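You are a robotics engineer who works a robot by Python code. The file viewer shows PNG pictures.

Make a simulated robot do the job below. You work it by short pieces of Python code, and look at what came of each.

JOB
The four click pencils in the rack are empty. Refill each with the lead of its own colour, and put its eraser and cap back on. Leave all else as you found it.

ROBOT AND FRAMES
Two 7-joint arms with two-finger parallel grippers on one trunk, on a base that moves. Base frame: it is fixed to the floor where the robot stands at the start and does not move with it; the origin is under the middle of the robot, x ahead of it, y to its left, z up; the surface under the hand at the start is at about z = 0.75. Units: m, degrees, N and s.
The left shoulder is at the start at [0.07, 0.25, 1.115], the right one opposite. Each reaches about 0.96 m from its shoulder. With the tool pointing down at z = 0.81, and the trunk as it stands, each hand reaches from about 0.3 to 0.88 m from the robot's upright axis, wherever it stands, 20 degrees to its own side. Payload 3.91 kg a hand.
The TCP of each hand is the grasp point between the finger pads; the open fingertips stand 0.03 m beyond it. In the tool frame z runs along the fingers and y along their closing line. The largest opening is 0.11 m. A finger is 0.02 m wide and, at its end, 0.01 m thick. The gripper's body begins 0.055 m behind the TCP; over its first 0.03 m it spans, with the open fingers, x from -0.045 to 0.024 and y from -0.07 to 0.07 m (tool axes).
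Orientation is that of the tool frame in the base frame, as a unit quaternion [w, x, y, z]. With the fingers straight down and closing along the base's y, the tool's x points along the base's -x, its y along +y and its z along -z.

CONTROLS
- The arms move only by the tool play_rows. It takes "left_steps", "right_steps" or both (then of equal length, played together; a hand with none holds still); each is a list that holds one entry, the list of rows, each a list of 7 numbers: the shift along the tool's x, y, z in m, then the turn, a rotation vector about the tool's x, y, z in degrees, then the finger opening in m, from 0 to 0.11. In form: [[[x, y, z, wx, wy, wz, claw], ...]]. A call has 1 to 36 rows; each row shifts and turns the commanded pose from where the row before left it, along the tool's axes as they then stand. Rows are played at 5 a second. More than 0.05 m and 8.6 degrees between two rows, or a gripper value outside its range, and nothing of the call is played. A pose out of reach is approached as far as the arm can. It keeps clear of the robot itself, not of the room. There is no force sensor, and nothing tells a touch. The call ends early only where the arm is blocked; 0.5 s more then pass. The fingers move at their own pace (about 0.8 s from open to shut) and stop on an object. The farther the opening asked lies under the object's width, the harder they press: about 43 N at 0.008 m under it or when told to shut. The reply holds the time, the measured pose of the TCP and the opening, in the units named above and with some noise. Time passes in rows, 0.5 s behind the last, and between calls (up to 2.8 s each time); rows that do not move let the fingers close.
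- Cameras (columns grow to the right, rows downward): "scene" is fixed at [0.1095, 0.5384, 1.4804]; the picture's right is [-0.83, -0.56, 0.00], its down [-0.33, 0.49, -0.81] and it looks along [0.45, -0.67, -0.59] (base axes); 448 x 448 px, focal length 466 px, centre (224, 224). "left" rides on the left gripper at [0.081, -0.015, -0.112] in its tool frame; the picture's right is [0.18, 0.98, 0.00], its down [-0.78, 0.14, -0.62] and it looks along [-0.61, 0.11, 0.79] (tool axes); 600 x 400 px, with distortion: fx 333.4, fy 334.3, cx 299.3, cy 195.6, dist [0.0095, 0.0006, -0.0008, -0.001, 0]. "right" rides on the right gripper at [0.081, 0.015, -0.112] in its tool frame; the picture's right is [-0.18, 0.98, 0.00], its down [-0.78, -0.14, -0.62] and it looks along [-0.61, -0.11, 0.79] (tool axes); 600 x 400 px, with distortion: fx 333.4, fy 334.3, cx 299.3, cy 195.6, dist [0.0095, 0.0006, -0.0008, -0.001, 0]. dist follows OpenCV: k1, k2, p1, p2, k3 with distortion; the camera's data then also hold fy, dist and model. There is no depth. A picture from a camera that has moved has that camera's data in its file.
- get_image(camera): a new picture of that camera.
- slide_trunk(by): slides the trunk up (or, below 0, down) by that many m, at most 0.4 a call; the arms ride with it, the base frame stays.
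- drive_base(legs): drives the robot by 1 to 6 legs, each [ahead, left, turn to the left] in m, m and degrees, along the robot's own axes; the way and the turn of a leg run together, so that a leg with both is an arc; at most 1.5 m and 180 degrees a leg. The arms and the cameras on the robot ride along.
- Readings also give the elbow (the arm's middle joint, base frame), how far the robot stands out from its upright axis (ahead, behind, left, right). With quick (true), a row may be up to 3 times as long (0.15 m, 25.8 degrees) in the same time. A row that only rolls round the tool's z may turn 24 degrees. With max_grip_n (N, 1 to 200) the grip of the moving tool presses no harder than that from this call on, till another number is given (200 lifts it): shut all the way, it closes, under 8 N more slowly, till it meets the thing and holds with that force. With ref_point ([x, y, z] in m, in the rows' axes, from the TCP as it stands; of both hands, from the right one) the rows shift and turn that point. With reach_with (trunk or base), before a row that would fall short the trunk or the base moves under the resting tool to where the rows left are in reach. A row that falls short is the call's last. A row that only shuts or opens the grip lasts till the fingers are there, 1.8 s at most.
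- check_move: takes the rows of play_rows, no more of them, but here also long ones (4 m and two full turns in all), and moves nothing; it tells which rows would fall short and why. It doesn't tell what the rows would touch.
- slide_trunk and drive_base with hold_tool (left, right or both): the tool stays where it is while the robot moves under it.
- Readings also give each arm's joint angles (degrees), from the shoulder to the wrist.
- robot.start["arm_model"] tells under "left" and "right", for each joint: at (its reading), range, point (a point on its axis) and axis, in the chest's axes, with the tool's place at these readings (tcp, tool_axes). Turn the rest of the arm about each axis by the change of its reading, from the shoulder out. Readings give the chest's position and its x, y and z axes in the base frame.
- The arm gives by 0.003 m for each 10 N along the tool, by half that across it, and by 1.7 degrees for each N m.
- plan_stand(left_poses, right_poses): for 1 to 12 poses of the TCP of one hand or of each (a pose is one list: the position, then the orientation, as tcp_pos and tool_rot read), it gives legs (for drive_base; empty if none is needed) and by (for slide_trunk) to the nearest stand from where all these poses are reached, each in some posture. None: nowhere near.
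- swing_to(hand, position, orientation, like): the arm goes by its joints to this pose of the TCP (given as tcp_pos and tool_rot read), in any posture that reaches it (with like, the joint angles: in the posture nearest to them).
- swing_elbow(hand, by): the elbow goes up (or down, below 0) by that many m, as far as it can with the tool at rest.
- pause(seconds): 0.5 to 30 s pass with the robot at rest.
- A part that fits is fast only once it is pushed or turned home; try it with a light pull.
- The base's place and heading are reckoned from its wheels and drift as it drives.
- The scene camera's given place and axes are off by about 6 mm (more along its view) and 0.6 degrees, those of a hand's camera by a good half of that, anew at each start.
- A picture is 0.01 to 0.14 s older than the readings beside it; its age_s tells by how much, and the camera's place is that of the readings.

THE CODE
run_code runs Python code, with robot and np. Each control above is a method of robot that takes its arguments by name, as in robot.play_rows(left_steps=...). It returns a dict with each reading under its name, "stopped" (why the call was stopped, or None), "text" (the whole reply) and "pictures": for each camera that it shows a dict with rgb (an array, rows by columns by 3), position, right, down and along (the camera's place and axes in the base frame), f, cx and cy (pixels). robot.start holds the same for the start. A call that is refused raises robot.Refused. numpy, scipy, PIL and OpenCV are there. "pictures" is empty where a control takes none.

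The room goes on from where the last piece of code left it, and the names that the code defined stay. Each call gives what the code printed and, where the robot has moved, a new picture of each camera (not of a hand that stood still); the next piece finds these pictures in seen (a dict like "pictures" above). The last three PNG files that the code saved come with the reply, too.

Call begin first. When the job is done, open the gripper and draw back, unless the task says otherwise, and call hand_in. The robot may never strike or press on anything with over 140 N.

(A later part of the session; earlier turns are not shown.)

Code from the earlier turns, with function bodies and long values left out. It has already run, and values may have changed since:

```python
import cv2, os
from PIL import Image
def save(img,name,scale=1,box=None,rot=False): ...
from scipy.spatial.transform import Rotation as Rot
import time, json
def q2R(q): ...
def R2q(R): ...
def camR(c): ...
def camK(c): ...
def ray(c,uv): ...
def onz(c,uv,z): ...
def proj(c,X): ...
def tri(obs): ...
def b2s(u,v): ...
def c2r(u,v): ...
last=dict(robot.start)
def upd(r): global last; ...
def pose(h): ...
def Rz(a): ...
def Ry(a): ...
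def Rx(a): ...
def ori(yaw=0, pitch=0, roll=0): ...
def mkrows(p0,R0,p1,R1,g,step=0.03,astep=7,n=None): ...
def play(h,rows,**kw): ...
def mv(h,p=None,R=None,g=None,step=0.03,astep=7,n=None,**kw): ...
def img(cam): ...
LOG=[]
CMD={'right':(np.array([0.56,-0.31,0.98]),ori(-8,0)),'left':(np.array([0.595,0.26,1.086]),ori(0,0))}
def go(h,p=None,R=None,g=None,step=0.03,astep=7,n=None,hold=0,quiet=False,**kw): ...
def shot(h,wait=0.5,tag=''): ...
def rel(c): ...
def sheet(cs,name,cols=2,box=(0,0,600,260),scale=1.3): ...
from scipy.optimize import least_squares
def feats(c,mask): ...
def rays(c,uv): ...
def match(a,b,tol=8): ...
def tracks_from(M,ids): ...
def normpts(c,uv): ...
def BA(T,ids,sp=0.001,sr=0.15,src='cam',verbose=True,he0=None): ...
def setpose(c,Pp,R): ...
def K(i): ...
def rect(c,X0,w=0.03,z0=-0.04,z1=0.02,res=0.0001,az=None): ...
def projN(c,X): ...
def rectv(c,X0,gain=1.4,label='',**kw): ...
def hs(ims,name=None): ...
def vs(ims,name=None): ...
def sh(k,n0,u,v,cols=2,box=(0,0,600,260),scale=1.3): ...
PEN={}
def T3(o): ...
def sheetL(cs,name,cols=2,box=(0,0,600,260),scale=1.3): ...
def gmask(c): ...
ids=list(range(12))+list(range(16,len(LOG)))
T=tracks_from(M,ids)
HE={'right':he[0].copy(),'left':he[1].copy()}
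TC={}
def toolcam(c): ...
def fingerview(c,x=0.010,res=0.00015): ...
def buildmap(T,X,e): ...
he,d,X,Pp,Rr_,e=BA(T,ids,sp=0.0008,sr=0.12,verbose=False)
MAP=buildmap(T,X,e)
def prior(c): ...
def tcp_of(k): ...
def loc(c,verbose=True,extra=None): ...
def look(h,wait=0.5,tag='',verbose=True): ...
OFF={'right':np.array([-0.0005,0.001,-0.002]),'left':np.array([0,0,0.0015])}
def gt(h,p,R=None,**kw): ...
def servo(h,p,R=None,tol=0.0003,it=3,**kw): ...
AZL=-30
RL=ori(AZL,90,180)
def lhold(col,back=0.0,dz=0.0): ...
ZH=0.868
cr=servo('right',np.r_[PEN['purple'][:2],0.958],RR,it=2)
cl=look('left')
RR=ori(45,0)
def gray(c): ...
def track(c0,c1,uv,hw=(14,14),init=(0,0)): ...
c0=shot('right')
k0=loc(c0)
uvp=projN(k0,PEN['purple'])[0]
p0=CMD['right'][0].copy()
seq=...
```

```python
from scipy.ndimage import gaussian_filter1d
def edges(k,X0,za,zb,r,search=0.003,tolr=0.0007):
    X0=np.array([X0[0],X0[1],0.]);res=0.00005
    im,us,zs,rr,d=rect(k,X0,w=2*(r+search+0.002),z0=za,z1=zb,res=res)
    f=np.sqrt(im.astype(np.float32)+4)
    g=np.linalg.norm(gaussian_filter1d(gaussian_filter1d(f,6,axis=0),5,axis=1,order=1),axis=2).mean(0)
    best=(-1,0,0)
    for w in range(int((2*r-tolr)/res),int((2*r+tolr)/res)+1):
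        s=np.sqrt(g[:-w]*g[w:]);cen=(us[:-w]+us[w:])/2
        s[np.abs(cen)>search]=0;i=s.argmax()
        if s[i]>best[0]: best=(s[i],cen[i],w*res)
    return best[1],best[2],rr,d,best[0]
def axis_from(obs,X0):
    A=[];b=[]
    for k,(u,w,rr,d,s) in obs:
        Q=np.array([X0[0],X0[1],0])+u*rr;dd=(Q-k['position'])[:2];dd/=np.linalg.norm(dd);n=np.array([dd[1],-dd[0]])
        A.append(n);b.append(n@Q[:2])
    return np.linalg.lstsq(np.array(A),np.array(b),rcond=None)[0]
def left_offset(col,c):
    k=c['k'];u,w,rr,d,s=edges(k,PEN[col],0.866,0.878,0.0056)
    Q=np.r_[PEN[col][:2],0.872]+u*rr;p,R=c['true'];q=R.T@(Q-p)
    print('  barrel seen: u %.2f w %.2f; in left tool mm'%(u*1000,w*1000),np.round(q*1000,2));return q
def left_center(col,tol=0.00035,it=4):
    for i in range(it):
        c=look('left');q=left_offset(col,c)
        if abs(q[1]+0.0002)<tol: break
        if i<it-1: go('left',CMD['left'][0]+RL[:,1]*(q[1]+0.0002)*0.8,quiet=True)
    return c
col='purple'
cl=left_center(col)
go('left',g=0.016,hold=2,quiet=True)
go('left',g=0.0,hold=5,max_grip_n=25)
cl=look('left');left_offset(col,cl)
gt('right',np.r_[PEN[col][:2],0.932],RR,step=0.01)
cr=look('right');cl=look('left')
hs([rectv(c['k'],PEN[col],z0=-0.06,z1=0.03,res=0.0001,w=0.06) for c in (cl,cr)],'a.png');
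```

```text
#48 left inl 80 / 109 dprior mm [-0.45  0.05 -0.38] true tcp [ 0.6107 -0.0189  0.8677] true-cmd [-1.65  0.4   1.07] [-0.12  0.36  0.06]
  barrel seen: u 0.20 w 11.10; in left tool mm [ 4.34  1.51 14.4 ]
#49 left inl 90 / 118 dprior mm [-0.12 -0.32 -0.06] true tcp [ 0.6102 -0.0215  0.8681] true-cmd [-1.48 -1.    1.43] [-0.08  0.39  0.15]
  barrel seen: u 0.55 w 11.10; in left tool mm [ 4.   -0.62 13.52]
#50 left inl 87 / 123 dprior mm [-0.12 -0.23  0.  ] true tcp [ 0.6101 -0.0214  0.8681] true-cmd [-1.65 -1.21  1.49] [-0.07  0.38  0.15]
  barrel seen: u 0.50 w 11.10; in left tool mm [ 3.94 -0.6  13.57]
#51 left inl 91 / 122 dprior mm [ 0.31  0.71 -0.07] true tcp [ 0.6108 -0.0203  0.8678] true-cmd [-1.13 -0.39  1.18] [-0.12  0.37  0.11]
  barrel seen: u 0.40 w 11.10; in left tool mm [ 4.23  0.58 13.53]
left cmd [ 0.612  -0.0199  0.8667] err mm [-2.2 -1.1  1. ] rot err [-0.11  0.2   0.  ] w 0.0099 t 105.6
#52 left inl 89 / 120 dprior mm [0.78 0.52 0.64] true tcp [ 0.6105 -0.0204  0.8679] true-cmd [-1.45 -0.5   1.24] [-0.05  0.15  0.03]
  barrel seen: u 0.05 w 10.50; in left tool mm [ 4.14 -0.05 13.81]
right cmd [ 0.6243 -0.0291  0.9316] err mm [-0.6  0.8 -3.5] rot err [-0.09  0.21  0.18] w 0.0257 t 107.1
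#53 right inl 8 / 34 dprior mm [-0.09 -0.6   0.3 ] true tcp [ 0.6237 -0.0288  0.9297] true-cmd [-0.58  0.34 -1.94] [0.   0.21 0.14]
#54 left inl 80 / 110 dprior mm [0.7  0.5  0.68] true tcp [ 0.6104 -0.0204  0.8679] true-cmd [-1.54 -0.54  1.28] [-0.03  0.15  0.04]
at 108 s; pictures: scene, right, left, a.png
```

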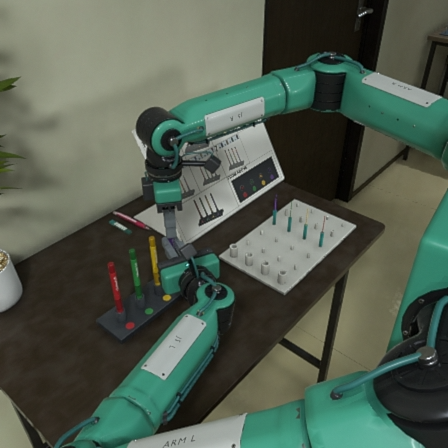

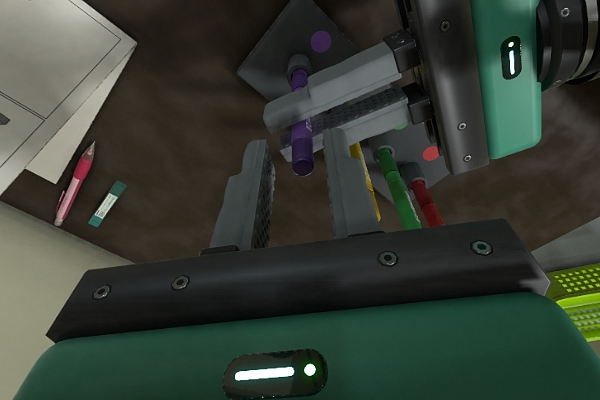

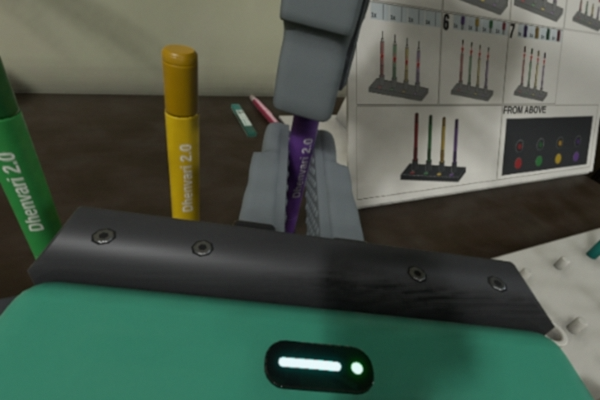

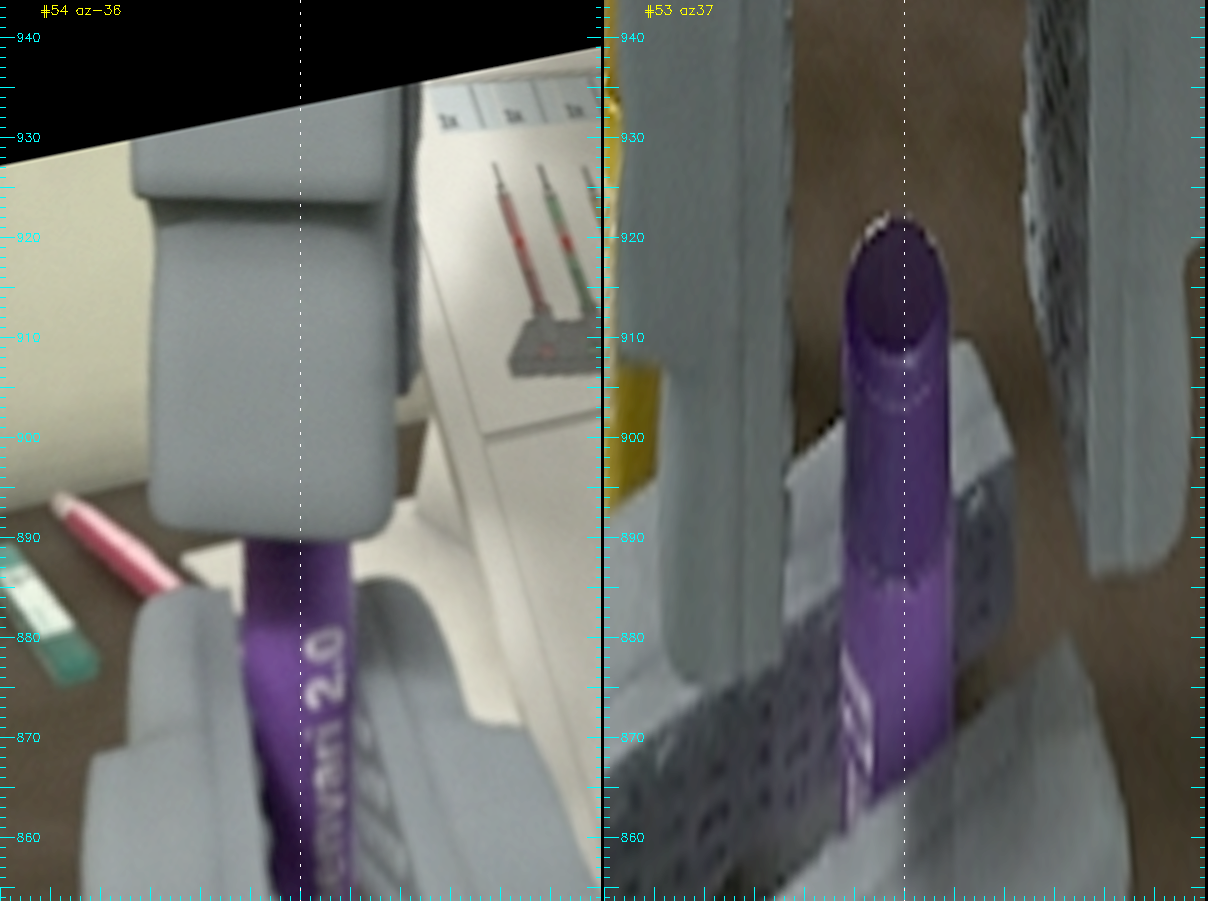

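```python
def right_offset(X0,za,zb,r,c,**kw):
    k=c['k'];u,w,rr,d,s=edges(k,X0,za,zb,r,**kw)
    Q=np.r_[X0[:2],(za+zb)/2]+u*rr;p,R=c['true'];q=R.T@(Q-p)
    print('  part seen: u %.2f w %.2f s %.3f; in right tool mm'%(u*1000,w*1000,s),np.round(q*1000,2));return q
def right_center(X0,za,zb,r,ztcp=None,tol=0.00045,it=5,tolx=0.0012,tolz=0.0012,**kw):
    for i in range(it):
        c=look('right');q=right_offset(X0,za,zb,r,c,**kw)
        dz=0 if ztcp is None else ztcp-c['true'][0][2]
        if abs(q[1])<tol and abs(q[0])<tolx and abs(dz)<tolz: break
        R=CMD['right'][1]
        if i<it-1: go('right',CMD['right'][0]+0.7*(R[:,1]*q[1]+R[:,0]*q[0])+[0,0,dz*0.8],quiet=True)
    OFF['right']=c['true'][0]-c['cmd'][0]
    return c
cr=right_center(PEN[col],0.897,0.912,0.0052,0.933)
go('right',g=0.015,hold=2,quiet=True)
go('right',g=0.0,hold=5,max_grip_n=20)
cr0=look('right');cl0=look('left')
go('right',CMD['right'][0]+[0,0,0.004],n=4)
cr=look('right');cl=look('left')
vs([hs([rectv(c['k'],PEN[col],z0=-0.045,z1=0.012,res=0.0001,w=0.035) for c in (cl0,cl,cr0,cr)])],'a.png');
```

```text
#55 right inl 9 / 29 dprior mm [-0.08 -0.44  0.2 ] true tcp [ 0.6238 -0.0286  0.9296] true-cmd [-0.57  0.54 -1.99] [0.01 0.22 0.14]
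  part seen: u -0.93 w 10.65 s 0.280; in right tool mm [-0.31  2.67 25.12]
#56 right inl 9 / 21 dprior mm [ 0.26 -0.08  0.12] true tcp [ 0.6227 -0.0268  0.9317] true-cmd [-0.47  0.83 -2.61] [0.02 0.28 0.19]
  part seen: u -0.78 w 10.65 s 0.267; in right tool mm [ 0.17  0.49 27.2 ]
#57 right inl 2 / 26 dprior mm [ 0.01 -0.41  0.19] true tcp [ 0.6219 -0.0263  0.9331] true-cmd [-0.88  1.22 -2.26] [0.01 0.23 0.16]
  part seen: u -1.03 w 10.85 s 0.289; in right tool mm [-0.01 -0.16 28.59]
right cmd [ 0.6228 -0.0275  0.9353] err mm [-0.8  0.2 -1.7] rot err [ 0.3  -0.12  0.28] w 0.0099 t 113.7
#58 right inl 10 / 31 dprior mm [-0.02 -0.07  0.13] true tcp [ 0.6213 -0.0268  0.9335] true-cmd [-1.5   0.68 -1.87] [ 0.26 -0.1   0.23]
#59 left inl 90 / 120 dprior mm [0.29 0.83 0.13] true tcp [ 0.6102 -0.0203  0.8679] true-cmd [-1.71 -0.46  1.26] [-0.11  0.1   0.05]
right cmd [ 0.6228 -0.0275  0.9393] err mm [-0.5  1.3 -0.9] rot err [ 0.15 -0.06  0.28] w 0.0099 t 116.0
#60 right inl 6 / 30 dprior mm [ 0.12 -0.32  0.25] true tcp [ 0.622  -0.0263  0.9378] true-cmd [-0.88  1.13 -1.56] [ 0.11 -0.08  0.31]
#61 left inl 84 / 112 dprior mm [0.26 0.86 0.01] true tcp [ 0.6107 -0.0204  0.8678] true-cmd [-1.28 -0.48  1.14] [-0.08  0.2   0.02]
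at 117 s; pictures: scene, right, left, a.png
```

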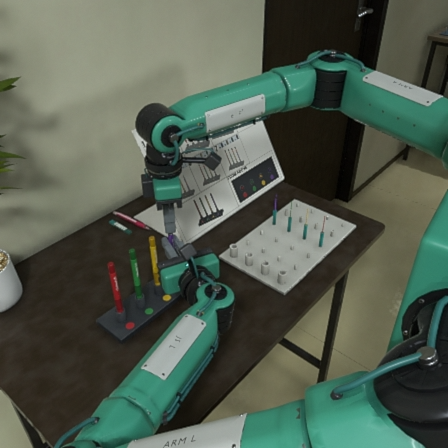

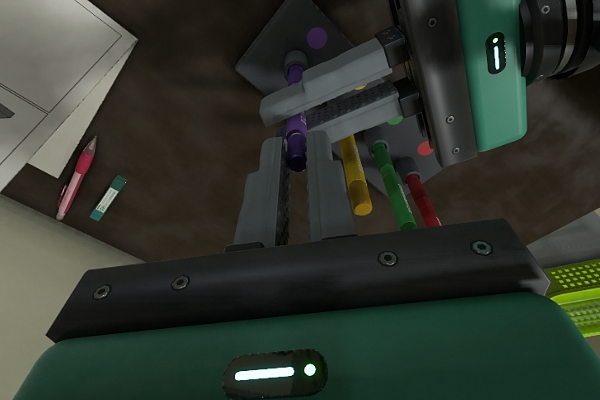

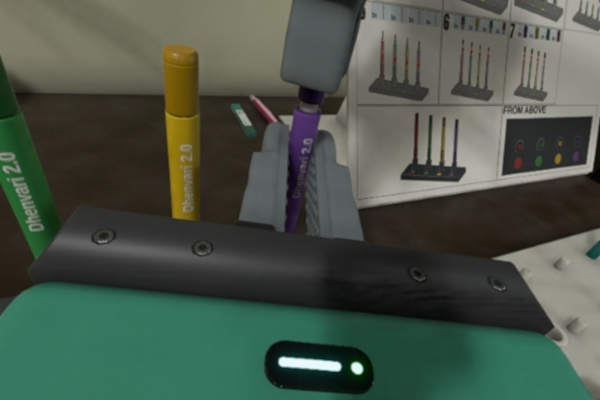

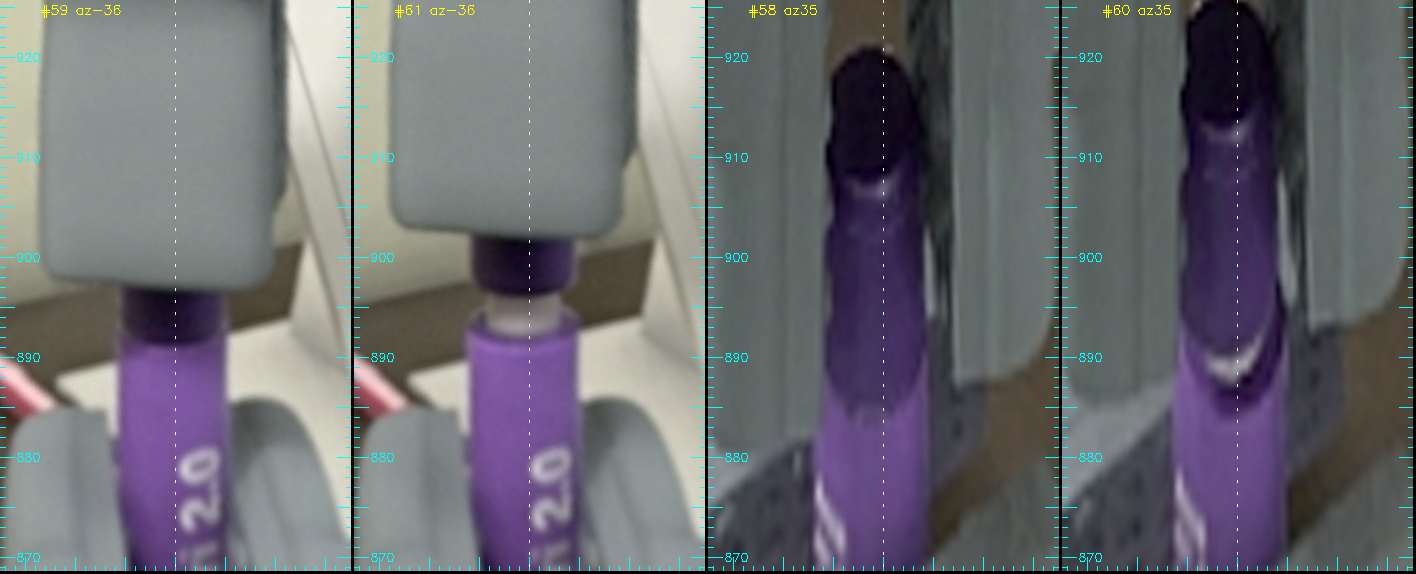

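```python
REC={col:{'cap_grip_r':cr0,'cap_grip_l':cl0}}
go('right',CMD['right'][0]+[0,0,0.008],n=6)
cr1=look('right');cl1=look('left')
go('right',CMD['right'][0]+[0,0,0.014],n=6)
cr=look('right');cl=look('left')
vs([hs([rectv(c['k'],PEN[col],z0=-0.035,z1=0.025,res=0.00007,w=0.026) for c in (cl1,cl,cr1,cr)])],'a.png');
```

```text
right cmd [ 0.6228 -0.0275  0.9473] err mm [-1.3  1.8 -1.4] rot err [ 0.15 -0.06  0.28] w 0.0099 t 118.6
#62 right inl 7 / 26 dprior mm [ 0.09 -0.37  0.35] true tcp [ 0.6216 -0.0262  0.9461] true-cmd [-1.19  1.23 -1.28] [ 0.05 -0.04  0.24]
#63 left inl 80 / 110 dprior mm [0.23 0.84 0.03] true tcp [ 0.6107 -0.0204  0.8678] true-cmd [-1.26 -0.49  1.15] [-0.08  0.18  0.02]
right cmd [ 0.6228 -0.0275  0.9613] err mm [-0.4  1.3 -3.6] rot err [0.11 0.04 0.28] w 0.0099 t 121.2
#64 right inl 9 / 32 dprior mm [ 0.   -0.22  0.24] true tcp [ 0.622  -0.0263  0.9584] true-cmd [-0.88  1.18 -2.94] [ 0.06 -0.03  0.25]
#65 left inl 77 / 106 dprior mm [0.14 0.86 0.07] true tcp [ 0.6106 -0.0204  0.8678] true-cmd [-1.32 -0.52  1.18] [-0.09  0.25  0.05]
at 122 s; pictures: scene, right, left, a.png
```

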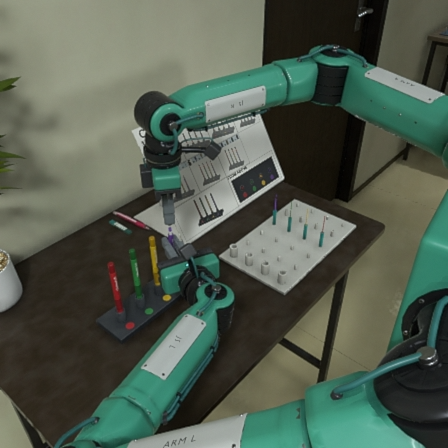

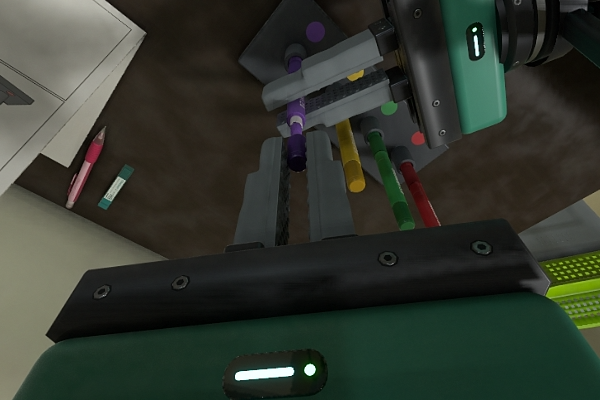

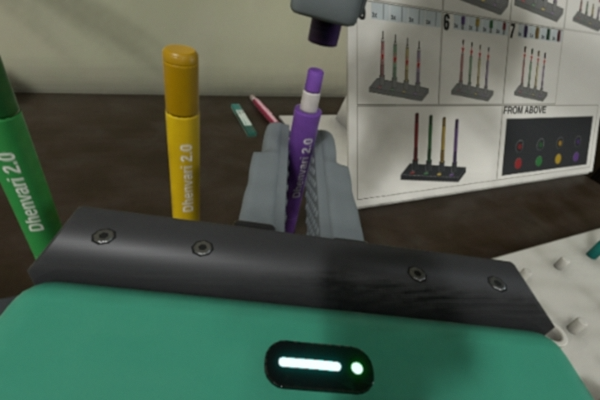

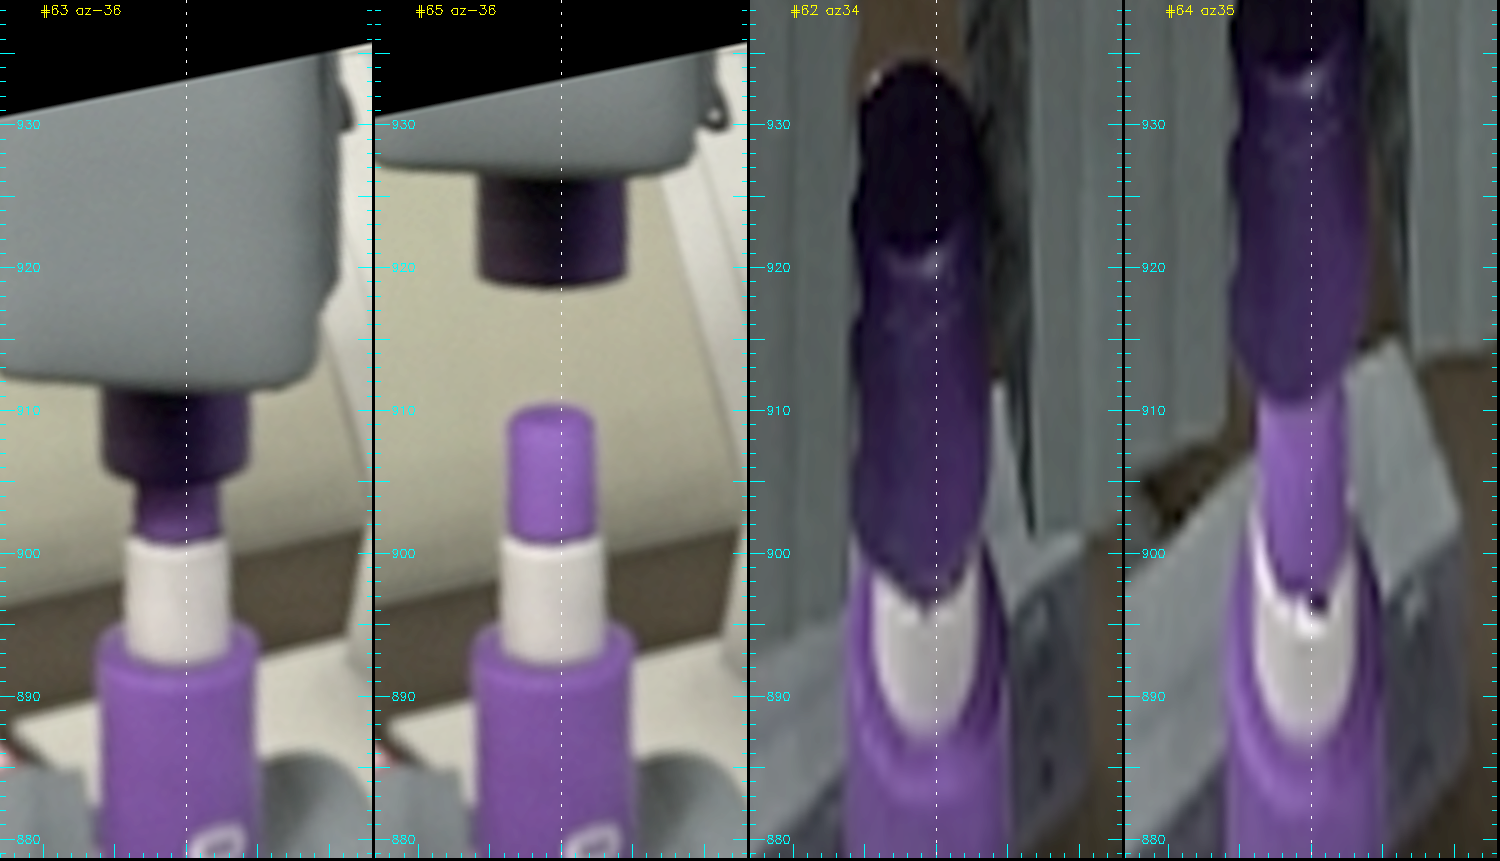

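```python
go('left',g=0.028,hold=3)
cl=look('left');left_offset(col,cl)
LEAD={'purple':T3([(0,451,241),(1,1181,115),(2,384,426),(3,1112,387),(5,1148,741)]),
'green':T3([(1,1196,176),(2,396,471),(3,1085,439),(5,1206,759)]),
'yellow':T3([(1,1215,249),(2,413,532),(3,1052,504),(4,475,770),(5,1271,779)]),
'red':T3([(2,433,610),(3,1007,586),(4,533,823)])}
SOC={'purple':T3([(0,514,261),(1,1244,155),(2,450,480),(3,1186,466),(5,1183,769)]),
'green':T3([(1,1261,208),(2,467,525),(3,1169,518),(4,471,758),(5,1230,784)]),
'yellow':T3([(1,1283,270),(2,488,579),(3,1148,579),(4,511,794),(5,1281,801)]),
'red':T3([(2,514,647),(3,1123,654),(4,557,833)])}
PEG={'purple':T3([(0,581,250),(1,1304,149),(2,509,474),(3,1253,487),(4,475,705),(5,1207,741)]),
'green':T3([(0,613,319),(1,1326,199),(2,531,517),(3,1241,542),(4,511,734),(5,1250,755)]),
'yellow':T3([(1,1352,258),(2,558,570),(3,1227,607)]),
'red':T3([(2,592,635),(4,596,801)])}
print(LOG[3]['q'])
RT=ori(-7,0)
gt('right',np.r_[PEN[col][:2],0.99],RR)
gt('right',[0.54,-0.20,0.98],ori(15,0))
gt('right',np.r_[PEG[col][:2],0.93],RT)
cl2=look('left');left_offset(col,cl2)
gt('right',np.r_[PEG[col][:2],0.85],RT)
cr=look('right');print(cr['q'])
save(cr['rgb'],'a.png',3,(50,0,550,250),rot=True)
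```

```text
left cmd [ 0.612  -0.0199  0.8667] err mm [-1.  -1.5  1.9] rot err [-0.11  0.2   0.  ] w 0.0277 t 123.3
#66 left inl 96 / 133 dprior mm [0.12 0.25 0.38] true tcp [ 0.6108 -0.0203  0.8677] true-cmd [-1.16 -0.4   1.04] [-0.08  0.31  0.03]
  barrel seen: u 0.82 w 11.25; in left tool mm [ 4.36  0.96 13.51]
[ 0.5457 -0.3376  0.8474] 0.5
[ 0.5004 -0.3321  0.8478] 0.6
[ 0.4552 -0.3272  0.8472] 0.6
[ 0.4089 -0.321   0.8478] 0.7
[ 0.5392 -0.3913  0.7733] 0.7
[ 0.4929 -0.3855  0.7737] 0.6
[ 0.4476 -0.38    0.7737] 0.9
[ 0.4018 -0.3742  0.7751] 0.7
[ 0.5328 -0.4447  0.7662] 0.6
[ 0.4874 -0.4394  0.7652] 0.8
[ 0.4409 -0.4331  0.7674] 0.3
[ 0.3966 -0.4302  0.7627] 0.1
[82.4, 80.0, -76.5, 124.2, -87.9, 95.4, -155.9]
right cmd [ 0.6234 -0.0284  0.9923] err mm [-2.8  1.3 -3.8] rot err [0.11 0.04 0.28] w 0.0099 t 124.7
right cmd [ 0.5409 -0.2012  0.9823] err mm [-4.2  1.8 -1.5] rot err [ 0.13 -0.1   0.17] w 0.0099 t 126.7
right cmd [ 0.5337 -0.446   0.9323] err mm [ 0.6 -0.3 -2.9] rot err [ 0.22 -0.13  0.23] w 0.0099 t 129.6
#67 left inl 93 / 140 dprior mm [-0.34 -0.18 -0.11] true tcp [ 0.6113 -0.0214  0.8675] true-cmd [-0.7  -1.54  0.8 ] [-0.05  0.28 -0.04]
  barrel seen: u 0.60 w 11.10; in left tool mm [ 4.6  -0.04 12.57]
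right cmd [ 0.5337 -0.446   0.8523] err mm [ 0.2  2.  -6.8] rot err [ 0.22 -0.13  0.23] w 0.0099 t 131.2
#68 right inl 7 / 18 dprior mm [ 0.17 -0.23 -0.09] true tcp [ 0.5347 -0.4439  0.8456] true-cmd [ 0.98  2.09 -6.7 ] [ 0.19 -0.08  0.23]
[90.3, 71.7, -101.1, 104.2, -92.6, 79.2, -140.4]
at 132 s; pictures: scene, right, left, a.png
```

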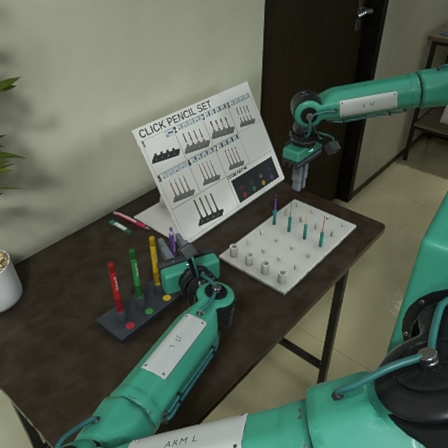

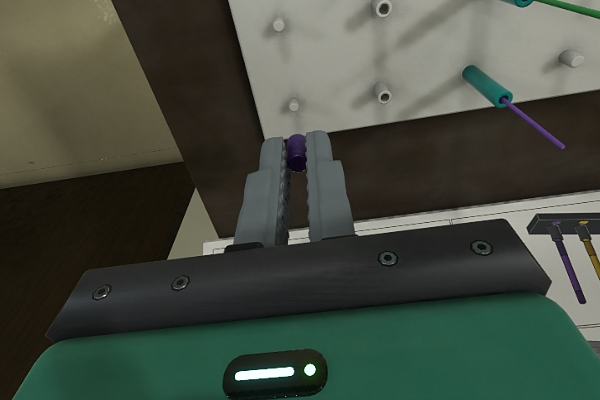

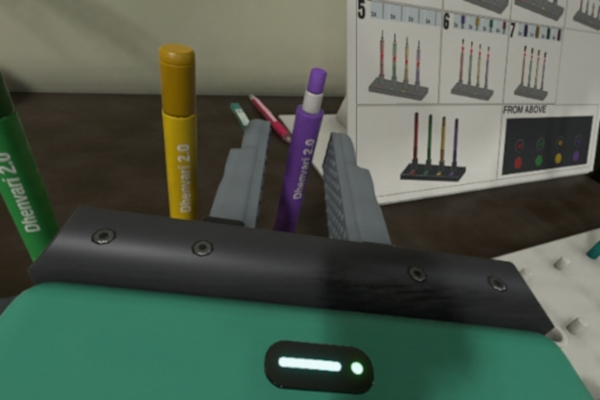

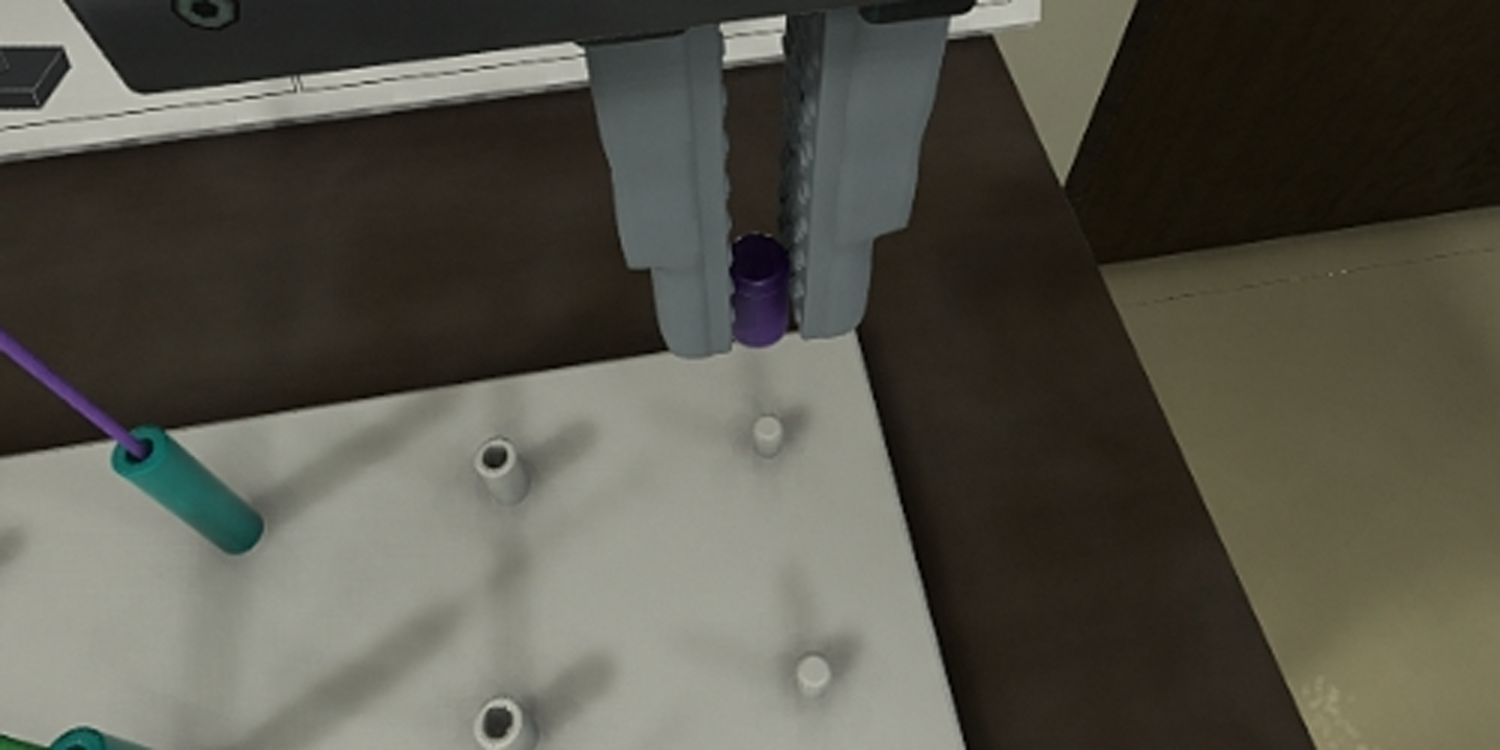

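```python
from scipy.ndimage import map_coordinates, gaussian_filter
COLS=['purple','green','yellow','red']
# params: ox,oy (purple socket), ang, p1, p2, zt, zs, zh, rs, rh, far edge, right edge, near edge, left edge
TP=np.array([0.5390,-0.3912,np.radians(-7.1),0.046,0.054,0.7575,0.7737,0.799,0.0024,0.0043,0.023,0.081,0.161,0.243])
def tpos(tp,i,j): # row i (0 purple), column j (-1 lead, 0 socket, 1 peg)
    ex=np.array([np.cos(tp[2]),np.sin(tp[2])]);ey=np.array([-ex[1],ex[0]])
    return tp[:2]-ex*tp[3]*i-ey*tp[4]*j
OCC=set()
def tray_samples(tp,cp):
    ex=np.array([np.cos(tp[2]),np.sin(tp[2]),0]);ey=np.array([-ex[1],ex[0],0]);ez=np.array([0,0,1.]);o=np.r_[tp[:2],tp[5]]
    Xs=[];Ns=[];Ts=[];Ok=[];Ty=[]   # N points to the bright side
    for n,t,off,a,b in [(ex,ey,tp[10],-0.07,0.235),(-ey,ex,tp[11],-0.152,0.016),(-ex,ey,tp[12],-0.07,0.235),(ey,ex,tp[13],-0.152,0.016)]:
        for s in np.arange(a,b,0.008):
            x=o+n*off+t*s;Xs.append(x);Ns.append(-n);Ts.append(t);Ok.append((cp-x)@n<0);Ty.append(0)
    for i in range(4):
        c0=np.r_[tpos(tp,i,0),tp[6]]
        for a in np.arange(0,6.28,0.52):
            n=np.array([np.cos(a),np.sin(a),0]);Xs.append(c0+n*tp[8]);Ns.append(n);Ts.append(np.cross(ez,n));Ok.append(i not in OCC);Ty.append(1)
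        c0=np.r_[tpos(tp,i,-1),0];d=c0-cp;d[2]=0;D=np.linalg.norm(d);d/=D;r=np.cross(d,ez)
        for sg in(1,-1):
            n=sg*r*np.sqrt(1-(tp[9]/D)**2)-d*tp[9]/D
            for f in np.linspace(0.15,0.95,7):
                Xs.append(c0+n*tp[9]+ez*(tp[5]+f*(tp[7]-tp[5])));Ns.append(n);Ts.append(ez);Ok.append(True);Ty.append(2)
            for a in (0.6,0.9,1.2):
                n=d*np.cos(a)+sg*r*np.sin(a);Xs.append(c0+n*tp[9]+ez*tp[7]);Ns.append(n);Ts.append(np.cross(ez,n));Ok.append(True);Ty.append(3)
            for a in (0.2,0.6,1.0):
                n=-d*np.cos(a)+sg*r*np.sin(a);Xs.append(c0+n*tp[9]+ez*tp[5]);Ns.append(n);Ts.append(np.cross(ez,n));Ok.append(True);Ty.append(4)
    return np.array(Xs),np.array(Ns),np.array(Ts),np.array(Ok),np.array(Ty)
def find_edges(c,k,samples,R=3,thr=6,chan=None):
    Xs,Ns,Ts,Ok,Ty=samples
    if 'm' not in c: c['m']=cv2.erode(gmask(c),np.ones((5,5),np.uint8))
    I=gaussian_filter(c['rgb'][...,0].astype(float) if chan is None else chan,0.6)
    ok=Ok&((Xs-k['position'])@camR(k)[:,2]>0.05)
    u=projN(k,Xs);t=projN(k,Xs+Ts*1e-4)-u;t/=np.linalg.norm(t,axis=1,keepdims=True)
    n=np.c_[-t[:,1],t[:,0]];n*=np.sign(((projN(k,Xs+Ns*1e-4)-u)*n).sum(1))[:,None]
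    ok&=(u[:,0]>6)&(u[:,0]<593)&(u[:,1]>6)&(u[:,1]<393)
    ui=np.clip(np.nan_to_num(u).astype(int),0,[599,399]);ok&=c['m'][ui[:,1],ui[:,0]]>0
    idx=np.where(ok)[0];s=np.arange(-R-0.5,R+0.51,0.1)
    pts=u[idx,None]+n[idx,None]*s[None,:,None]
    pr=map_coordinates(I,[pts[...,1],pts[...,0]],order=3,mode='nearest')
    g=(pr[:,10:]-pr[:,:-10]);j=g.argmax(1);good=(g.max(1)>thr)&(j>0)&(j<g.shape[1]-1)
    idx=idx[good];return idx,u[idx]+n[idx]*s[5:-5][j[good]][:,None],n[idx]
def perturb(c,k,x):
    piv=tcp_of(k)[0];dR=Rot.from_rotvec(x[3:]).as_matrix();return setpose(c,piv+x[:3]+dR@(k['position']-piv),dR@camR(k))
def fit_tray(cs,tp,sig):
    base=[c['k'] for c in cs];x=np.zeros(14+6*len(cs));tp0=tp.copy()
    for it,R in enumerate((6,4,3,2,2)):
        ks=[perturb(c,b,x[14+6*i:20+6*i]) for i,(c,b) in enumerate(zip(cs,base))]
        E=[find_edges(c,k,tray_samples(tp0+x[:14],k['position']),R) for c,k in zip(cs,ks)]
        def res(x):
            r=[]
            for i,(c,b) in enumerate(zip(cs,base)):
                k=perturb(c,b,x[14+6*i:20+6*i]);Xs=tray_samples(tp0+x[:14],k['position'])[0]
                idx,um,n=E[i];e=((projN(k,Xs[idx])-um)*n).sum(1)/0.4
                r.append(np.sign(e)*np.sqrt(np.log1p(e*e)));r.append(x[14+6*i:17+6*i]/sig[i][0]);r.append(x[17+6*i:20+6*i]/np.radians(sig[i][1]))
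            return np.concatenate(r+[x[:14]/0.01])
        x=least_squares(res,x,x_scale=1e-3,method='lm',max_nfev=6*len(x)).x
    ks=[perturb(c,b,x[14+6*i:20+6*i]) for i,(c,b) in enumerate(zip(cs,base))]
    for i,(c,k) in enumerate(zip(cs,ks)):
        Xs=tray_samples(tp0+x[:14],k['position'])[0];idx,um,n=E[i];e=((projN(k,Xs[idx])-um)*n).sum(1)
        print(c['id'],len(idx),'med',np.round(np.median(np.abs(e)),2),np.round(x[14+6*i:17+6*i]*1000,2),np.round(np.degrees(x[17+6*i:20+6*i]),2))
    return tp0+x[:14],ks
for k in (0,1,2,3,4,5): print(k,[np.round(np.array([[np.cos(TP[2]),np.sin(TP[2])],[-np.sin(TP[2]),np.cos(TP[2])]])@(onz(*sh(k,0,u,v),0.7575)[:2]-TP[:2]),4) for u,v in {0:[(592,217),(178,300)],1:[],2:[],3:[(790,585)],4:[(638,813)],5:[]}[k]])
def overlay(c,k,samples,name=None,box=(50,0,550,250),scale=3):
    im=cv2.resize(c['rgb'][box[1]:box[3],box[0]:box[2]],None,fx=scale,fy=scale,interpolation=cv2.INTER_CUBIC)
    for u in projN(k,samples):
        if np.all(np.abs(u)<2000): cv2.circle(im,tuple(int(round(a)) for a in ((u-box[:2]+0.5)*scale-0.5)),1,(255,0,0),-1)
    im=np.ascontiguousarray(im[::-1,::-1])
    if name: Image.fromarray(im).save(name)
    return im
s=tray_samples(TP,cr['k']['position']);overlay(cr,cr['k'],s[0][s[3]],'a.png');
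```

```text
0 [array([ 0.0248, -0.0782]), array([0.0247, 0.24  ])]
1 []
2 []
3 [array([-0.164 ,  0.2395])]
4 [array([-0.1632, -0.0777])]
5 []
at 132 s; pictures: a.png
```

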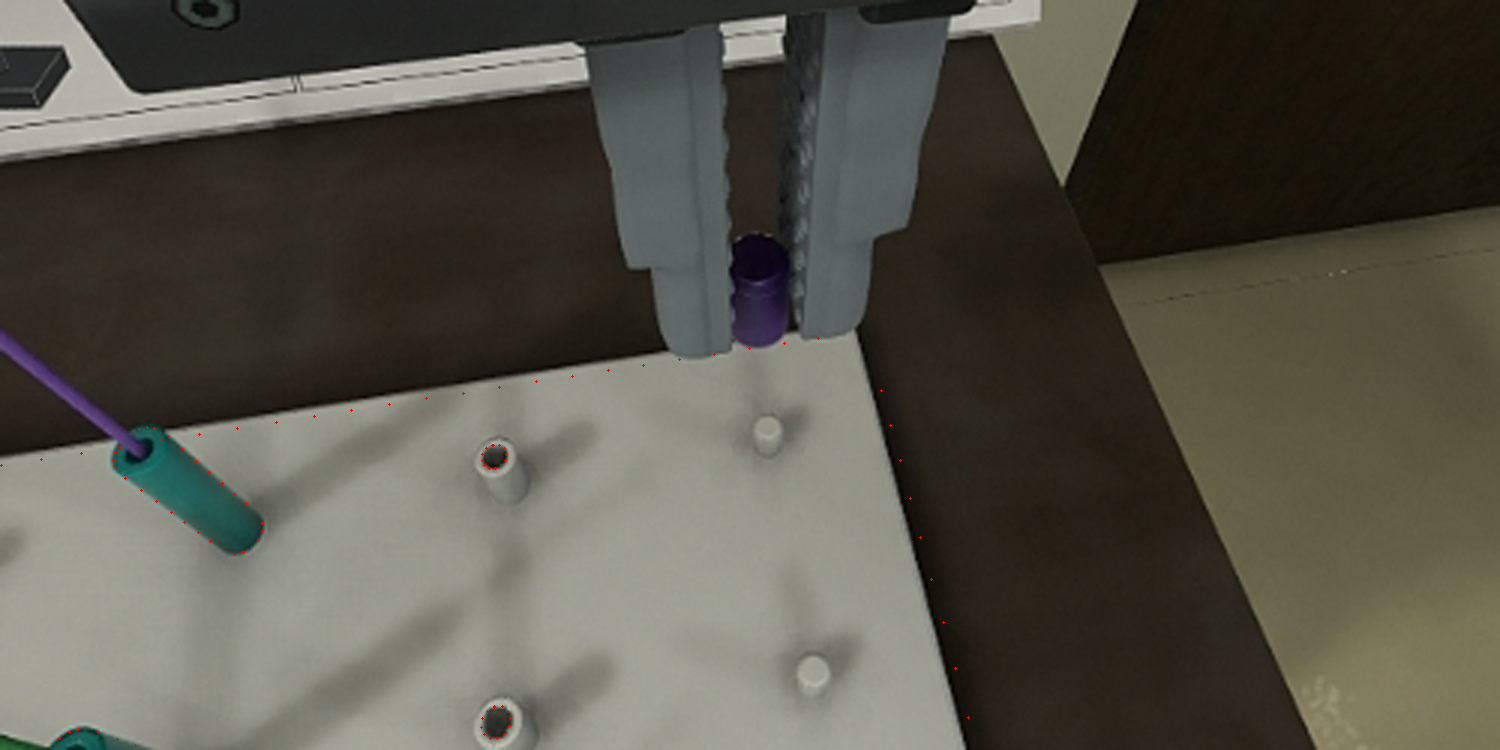

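```python
TP[10:]=[0.0248,0.078,0.1635,0.2398]
cs=[LOG[i] for i in (0,1,2,3,4,5,11,68)]
t0=time.time()
TP,ks=fit_tray(cs,TP,[(0.0004,0.06)]*7+[(0.0005,0.08)])
print(TP*1000,np.degrees(TP[2]),time.time()-t0)
for i,cn in enumerate(COLS): print(cn,tpos(TP,i,-1),tpos(TP,i,0),tpos(TP,i,1),LEAD[cn],PEG[cn])
def loct(c,verbose=True):
    P0,R0=prior(c);b=setpose(c,P0,R0);x=np.zeros(6)
    for R in (5,3,2):
        k=perturb(c,b,x);sm=tray_samples(TP,k['position']);idx,um,n=find_edges(c,k,sm,R);Xs=sm[0][idx]
        def res(x):
            e=((projN(perturb(c,b,x),Xs)-um)*n).sum(1)/(0.4 if R<4 else 1)
            return np.r_[np.sign(e)*np.sqrt(np.log1p(e*e)),x[:3]/0.0005,x[3:]/np.radians(0.08)]
        x=least_squares(res,x,x_scale=1e-3,method='lm').x
    k=perturb(c,b,x);e=((projN(k,Xs)-um)*n).sum(1)
    c['k']=k;c['true']=tcp_of(k)
    if verbose: print('#%d'%c['id'],'tray n',len(idx),'med %.2f'%np.median(np.abs(e)),'dprior',np.round(x[:3]*1000,2),'true tcp',c['true'][0],'true-cmd',np.round((c['true'][0]-c['cmd'][0])*1000,2),np.round(np.degrees(Rot.from_matrix(c['true'][1]@c['cmd'][1].T).as_rotvec()),2))
    return k
def lookt(wait=0.5,verbose=True):
    c=shot('right',wait);loct(c,verbose);OFF['right']=c['true'][0]-c['cmd'][0];return c
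cr=lookt()
s=tray_samples(TP,cr['k']['position']);overlay(cr,cr['k'],s[0][s[3]],'a.png');
pg=np.r_[tpos(TP,0,1),0.766]
hs([rectv(k,pg,z0=-0.02,z1=0.012,res=0.00007,w=0.016,gain=1.0) for k in (ks[0],ks[1],ks[3],ks[4],ks[5],cr['k'])],'b.png');
```

```text
0 87 med 0.1 [-0.04 -0.03 -0.07] [ 0.    0.   -0.02]
1 172 med 0.1 [-0.07 -0.03  0.13] [-0.01 -0.    0.01]
2 203 med 0.1 [-0.09  0.17  0.01] [-0.03 -0.03 -0.  ]
3 208 med 0.1 [ 0.29 -0.28 -0.29] [ 0.04 -0.    0.03]
4 187 med 0.1 [ 0.21  0.02 -0.08] [-0.04 -0.03 -0.  ]
5 213 med 0.1 [-0.25  0.17  0.22] [-0.03  0.   -0.01]
11 74 med 0.1 [-0.09 -0.18  0.02] [-0.01  0.   -0.02]
68 72 med 0.1 [0.07 0.25 0.1 ] [ 0.03 -0.03  0.01]
[ 538.8957 -391.1977 -121.8652   45.8958   53.9424  758.0386  774.0725  800.784     2.3074    4.2124   25.1768   78.3566  163.4515  240.3836] -6.982362837014859 168.37276887893677
purple [ 0.5455 -0.3377] [ 0.5389 -0.3912] [ 0.5323 -0.4447] [ 0.5457 -0.3376  0.8474] [ 0.5328 -0.4447  0.7662]
green [ 0.4999 -0.3321] [ 0.4933 -0.3856] [ 0.4868 -0.4392] [ 0.5004 -0.3321  0.8478] [ 0.4874 -0.4394  0.7652]
yellow [ 0.4543 -0.3265] [ 0.4478 -0.38  ] [ 0.4412 -0.4336] [ 0.4552 -0.3272  0.8472] [ 0.4409 -0.4331  0.7674]
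red [ 0.4088 -0.3209] [ 0.4022 -0.3745] [ 0.3957 -0.428 ] [ 0.4089 -0.321   0.8478] [ 0.3966 -0.4302  0.7627]
#69 tray n 74 med 0.15 dprior [0.15 0.06 0.04] true tcp [ 0.5346 -0.4436  0.8457] true-cmd [ 0.9   2.38 -6.52] [ 0.22 -0.11  0.23]
at 132 s; pictures: scene, a.png, b.png
```

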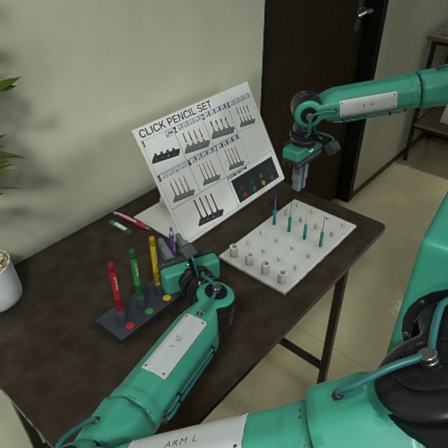

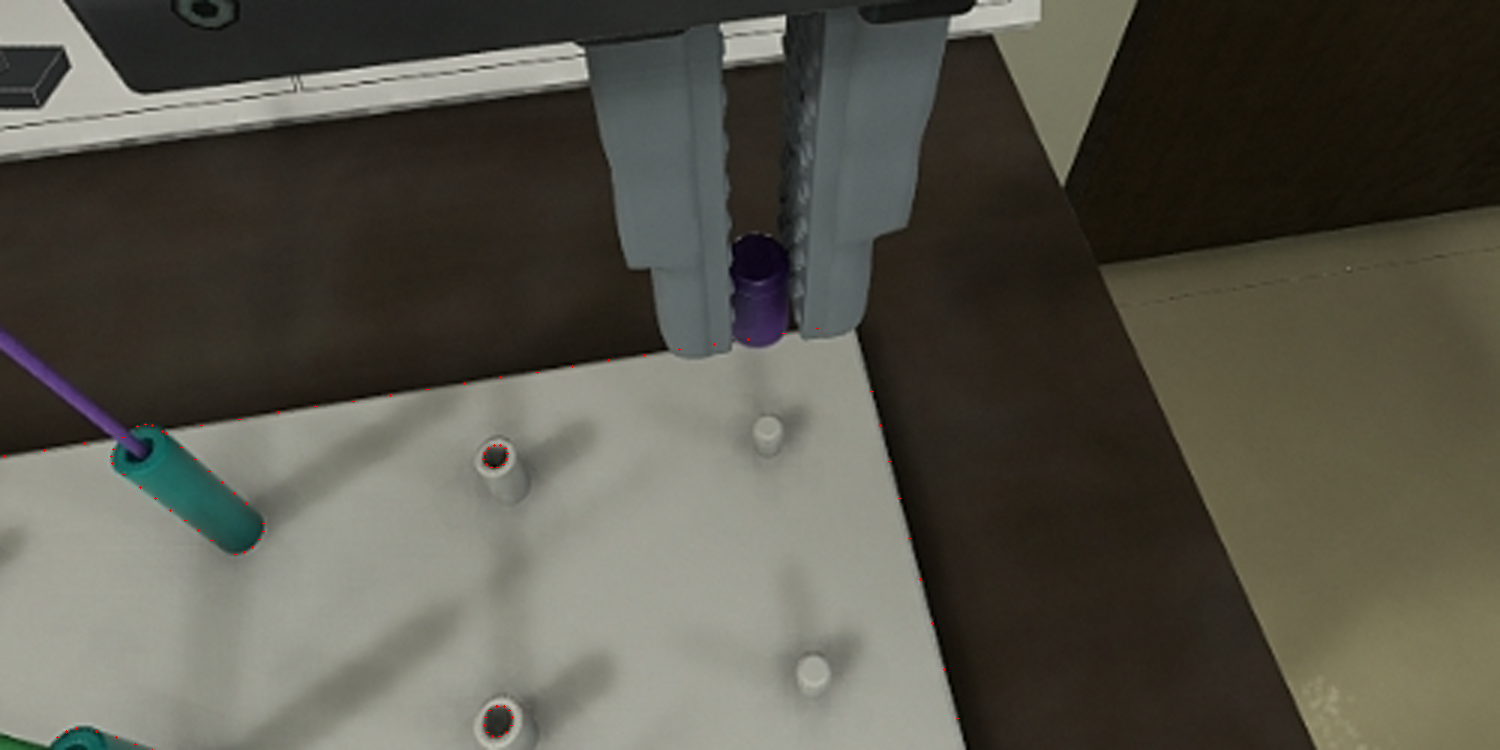

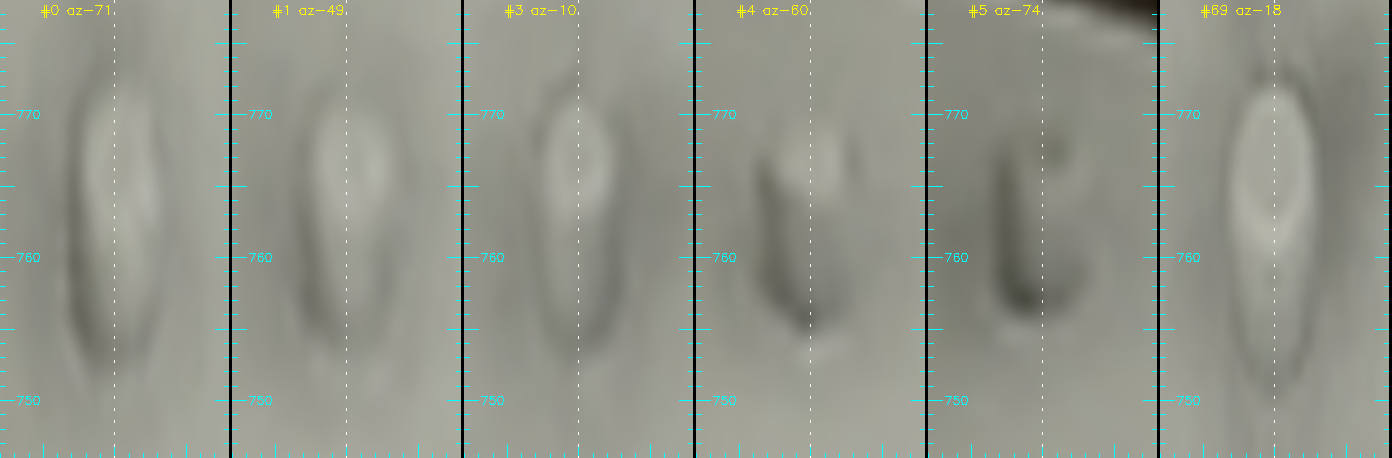

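```python
def cyl_samples(cp,cen,r,zend,zside,up):
    # cen (x,y), axis along z; zend: z of the free end; zside: (za,zb) range for side lines
    d=np.r_[cen[:2]-cp[:2],0];D=np.linalg.norm(d);d/=D;ez=np.array([0,0,1.]);rr=np.cross(d,ez)
    Xs=[];Ns=[];Ts=[]
    for a in np.linspace(-1.2,1.2,13):
        n=-d*np.cos(a)+rr*np.sin(a);Xs.append(np.r_[cen[:2],zend]+n*r);Ns.append(n);Ts.append(np.cross(ez,n))
    if zside is not None:
        for sg in (1,-1):
            for z in np.linspace(*zside,4):
                Xs.append(np.r_[cen[:2],z]+sg*rr*r);Ns.append(sg*rr);Ts.append(ez)
    return np.array(Xs),np.array(Ns),np.array(Ts),np.ones(len(Xs),bool),np.zeros(len(Xs))
def fit_held(c,r,zend,xy0=(0,0),zside=None,chan=None,show=None,Rs=(4,2.5,1.5),thr=4):
    k=toolcam(c);cc={'rgb':c['rgb'],'m':np.ones((400,600),np.uint8)};x=np.array(xy0,float)
    if chan is None: chan=c['rgb'].min(2).astype(float)
    for R in Rs:
        idx,um,n=find_edges(cc,k,cyl_samples(k['position'],x,r,zend,zside,1),R,thr=thr,chan=chan)
        def res(x):
            e=((projN(k,cyl_samples(k['position'],x,r,zend,zside,1)[0][idx])-um)*n).sum(1)/0.5
            return np.r_[np.sign(e)*np.sqrt(np.log1p(e*e)),(x-xy0)/0.003]
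        x=least_squares(res,x,x_scale=1e-3,method='lm').x
    Xs=cyl_samples(k['position'],x,r,zend,zside,1)[0];e=((projN(k,Xs[idx])-um)*n).sum(1)
    print('  held at tool mm',np.round(x*1000,2),'n',len(idx),'med %.2f'%np.median(np.abs(e)))
    im=overlay(c,k,Xs,show,box=(265,85,330,185),scale=7)
    return np.r_[x,zend],im
def place_pt(c,q): p,R=c['true'];return p+R@q
ZT=TP[5]
gt('right',np.r_[tpos(TP,0,1),0.7665+0.010+0.039],RT,step=0.01)
cr=lookt()
q,im=fit_held(cr,0.0052,0.0391)
q0,im0=fit_held(LOG[64],0.0052,0.0391)
print(place_pt(cr,q),tpos(TP,0,1));print(place_pt(LOG[64],q))
hs([im,im0],'a.png');
```

```text
right cmd [ 0.5314 -0.4471  0.822 ] err mm [ 1.7  0.4 -4.4] rot err [ 0.22 -0.13  0.23] w 0.0099 t 133.4
#70 tray n 84 med 0.25 dprior [-1.14 -0.41 -0.3 ] true tcp [ 0.5324 -0.4469  0.8182] true-cmd [ 0.94  0.26 -3.81] [ 0.25 -0.06  0.25]
  held at tool mm [-0.53  0.04] n 13 med 0.11
  held at tool mm [-0.39 -0.19] n 11 med 0.27
[ 0.5329 -0.4467  0.7791] [ 0.5323 -0.4447]
[ 0.6223 -0.0258  0.9193]
at 134 s; pictures: scene, right, a.png
```

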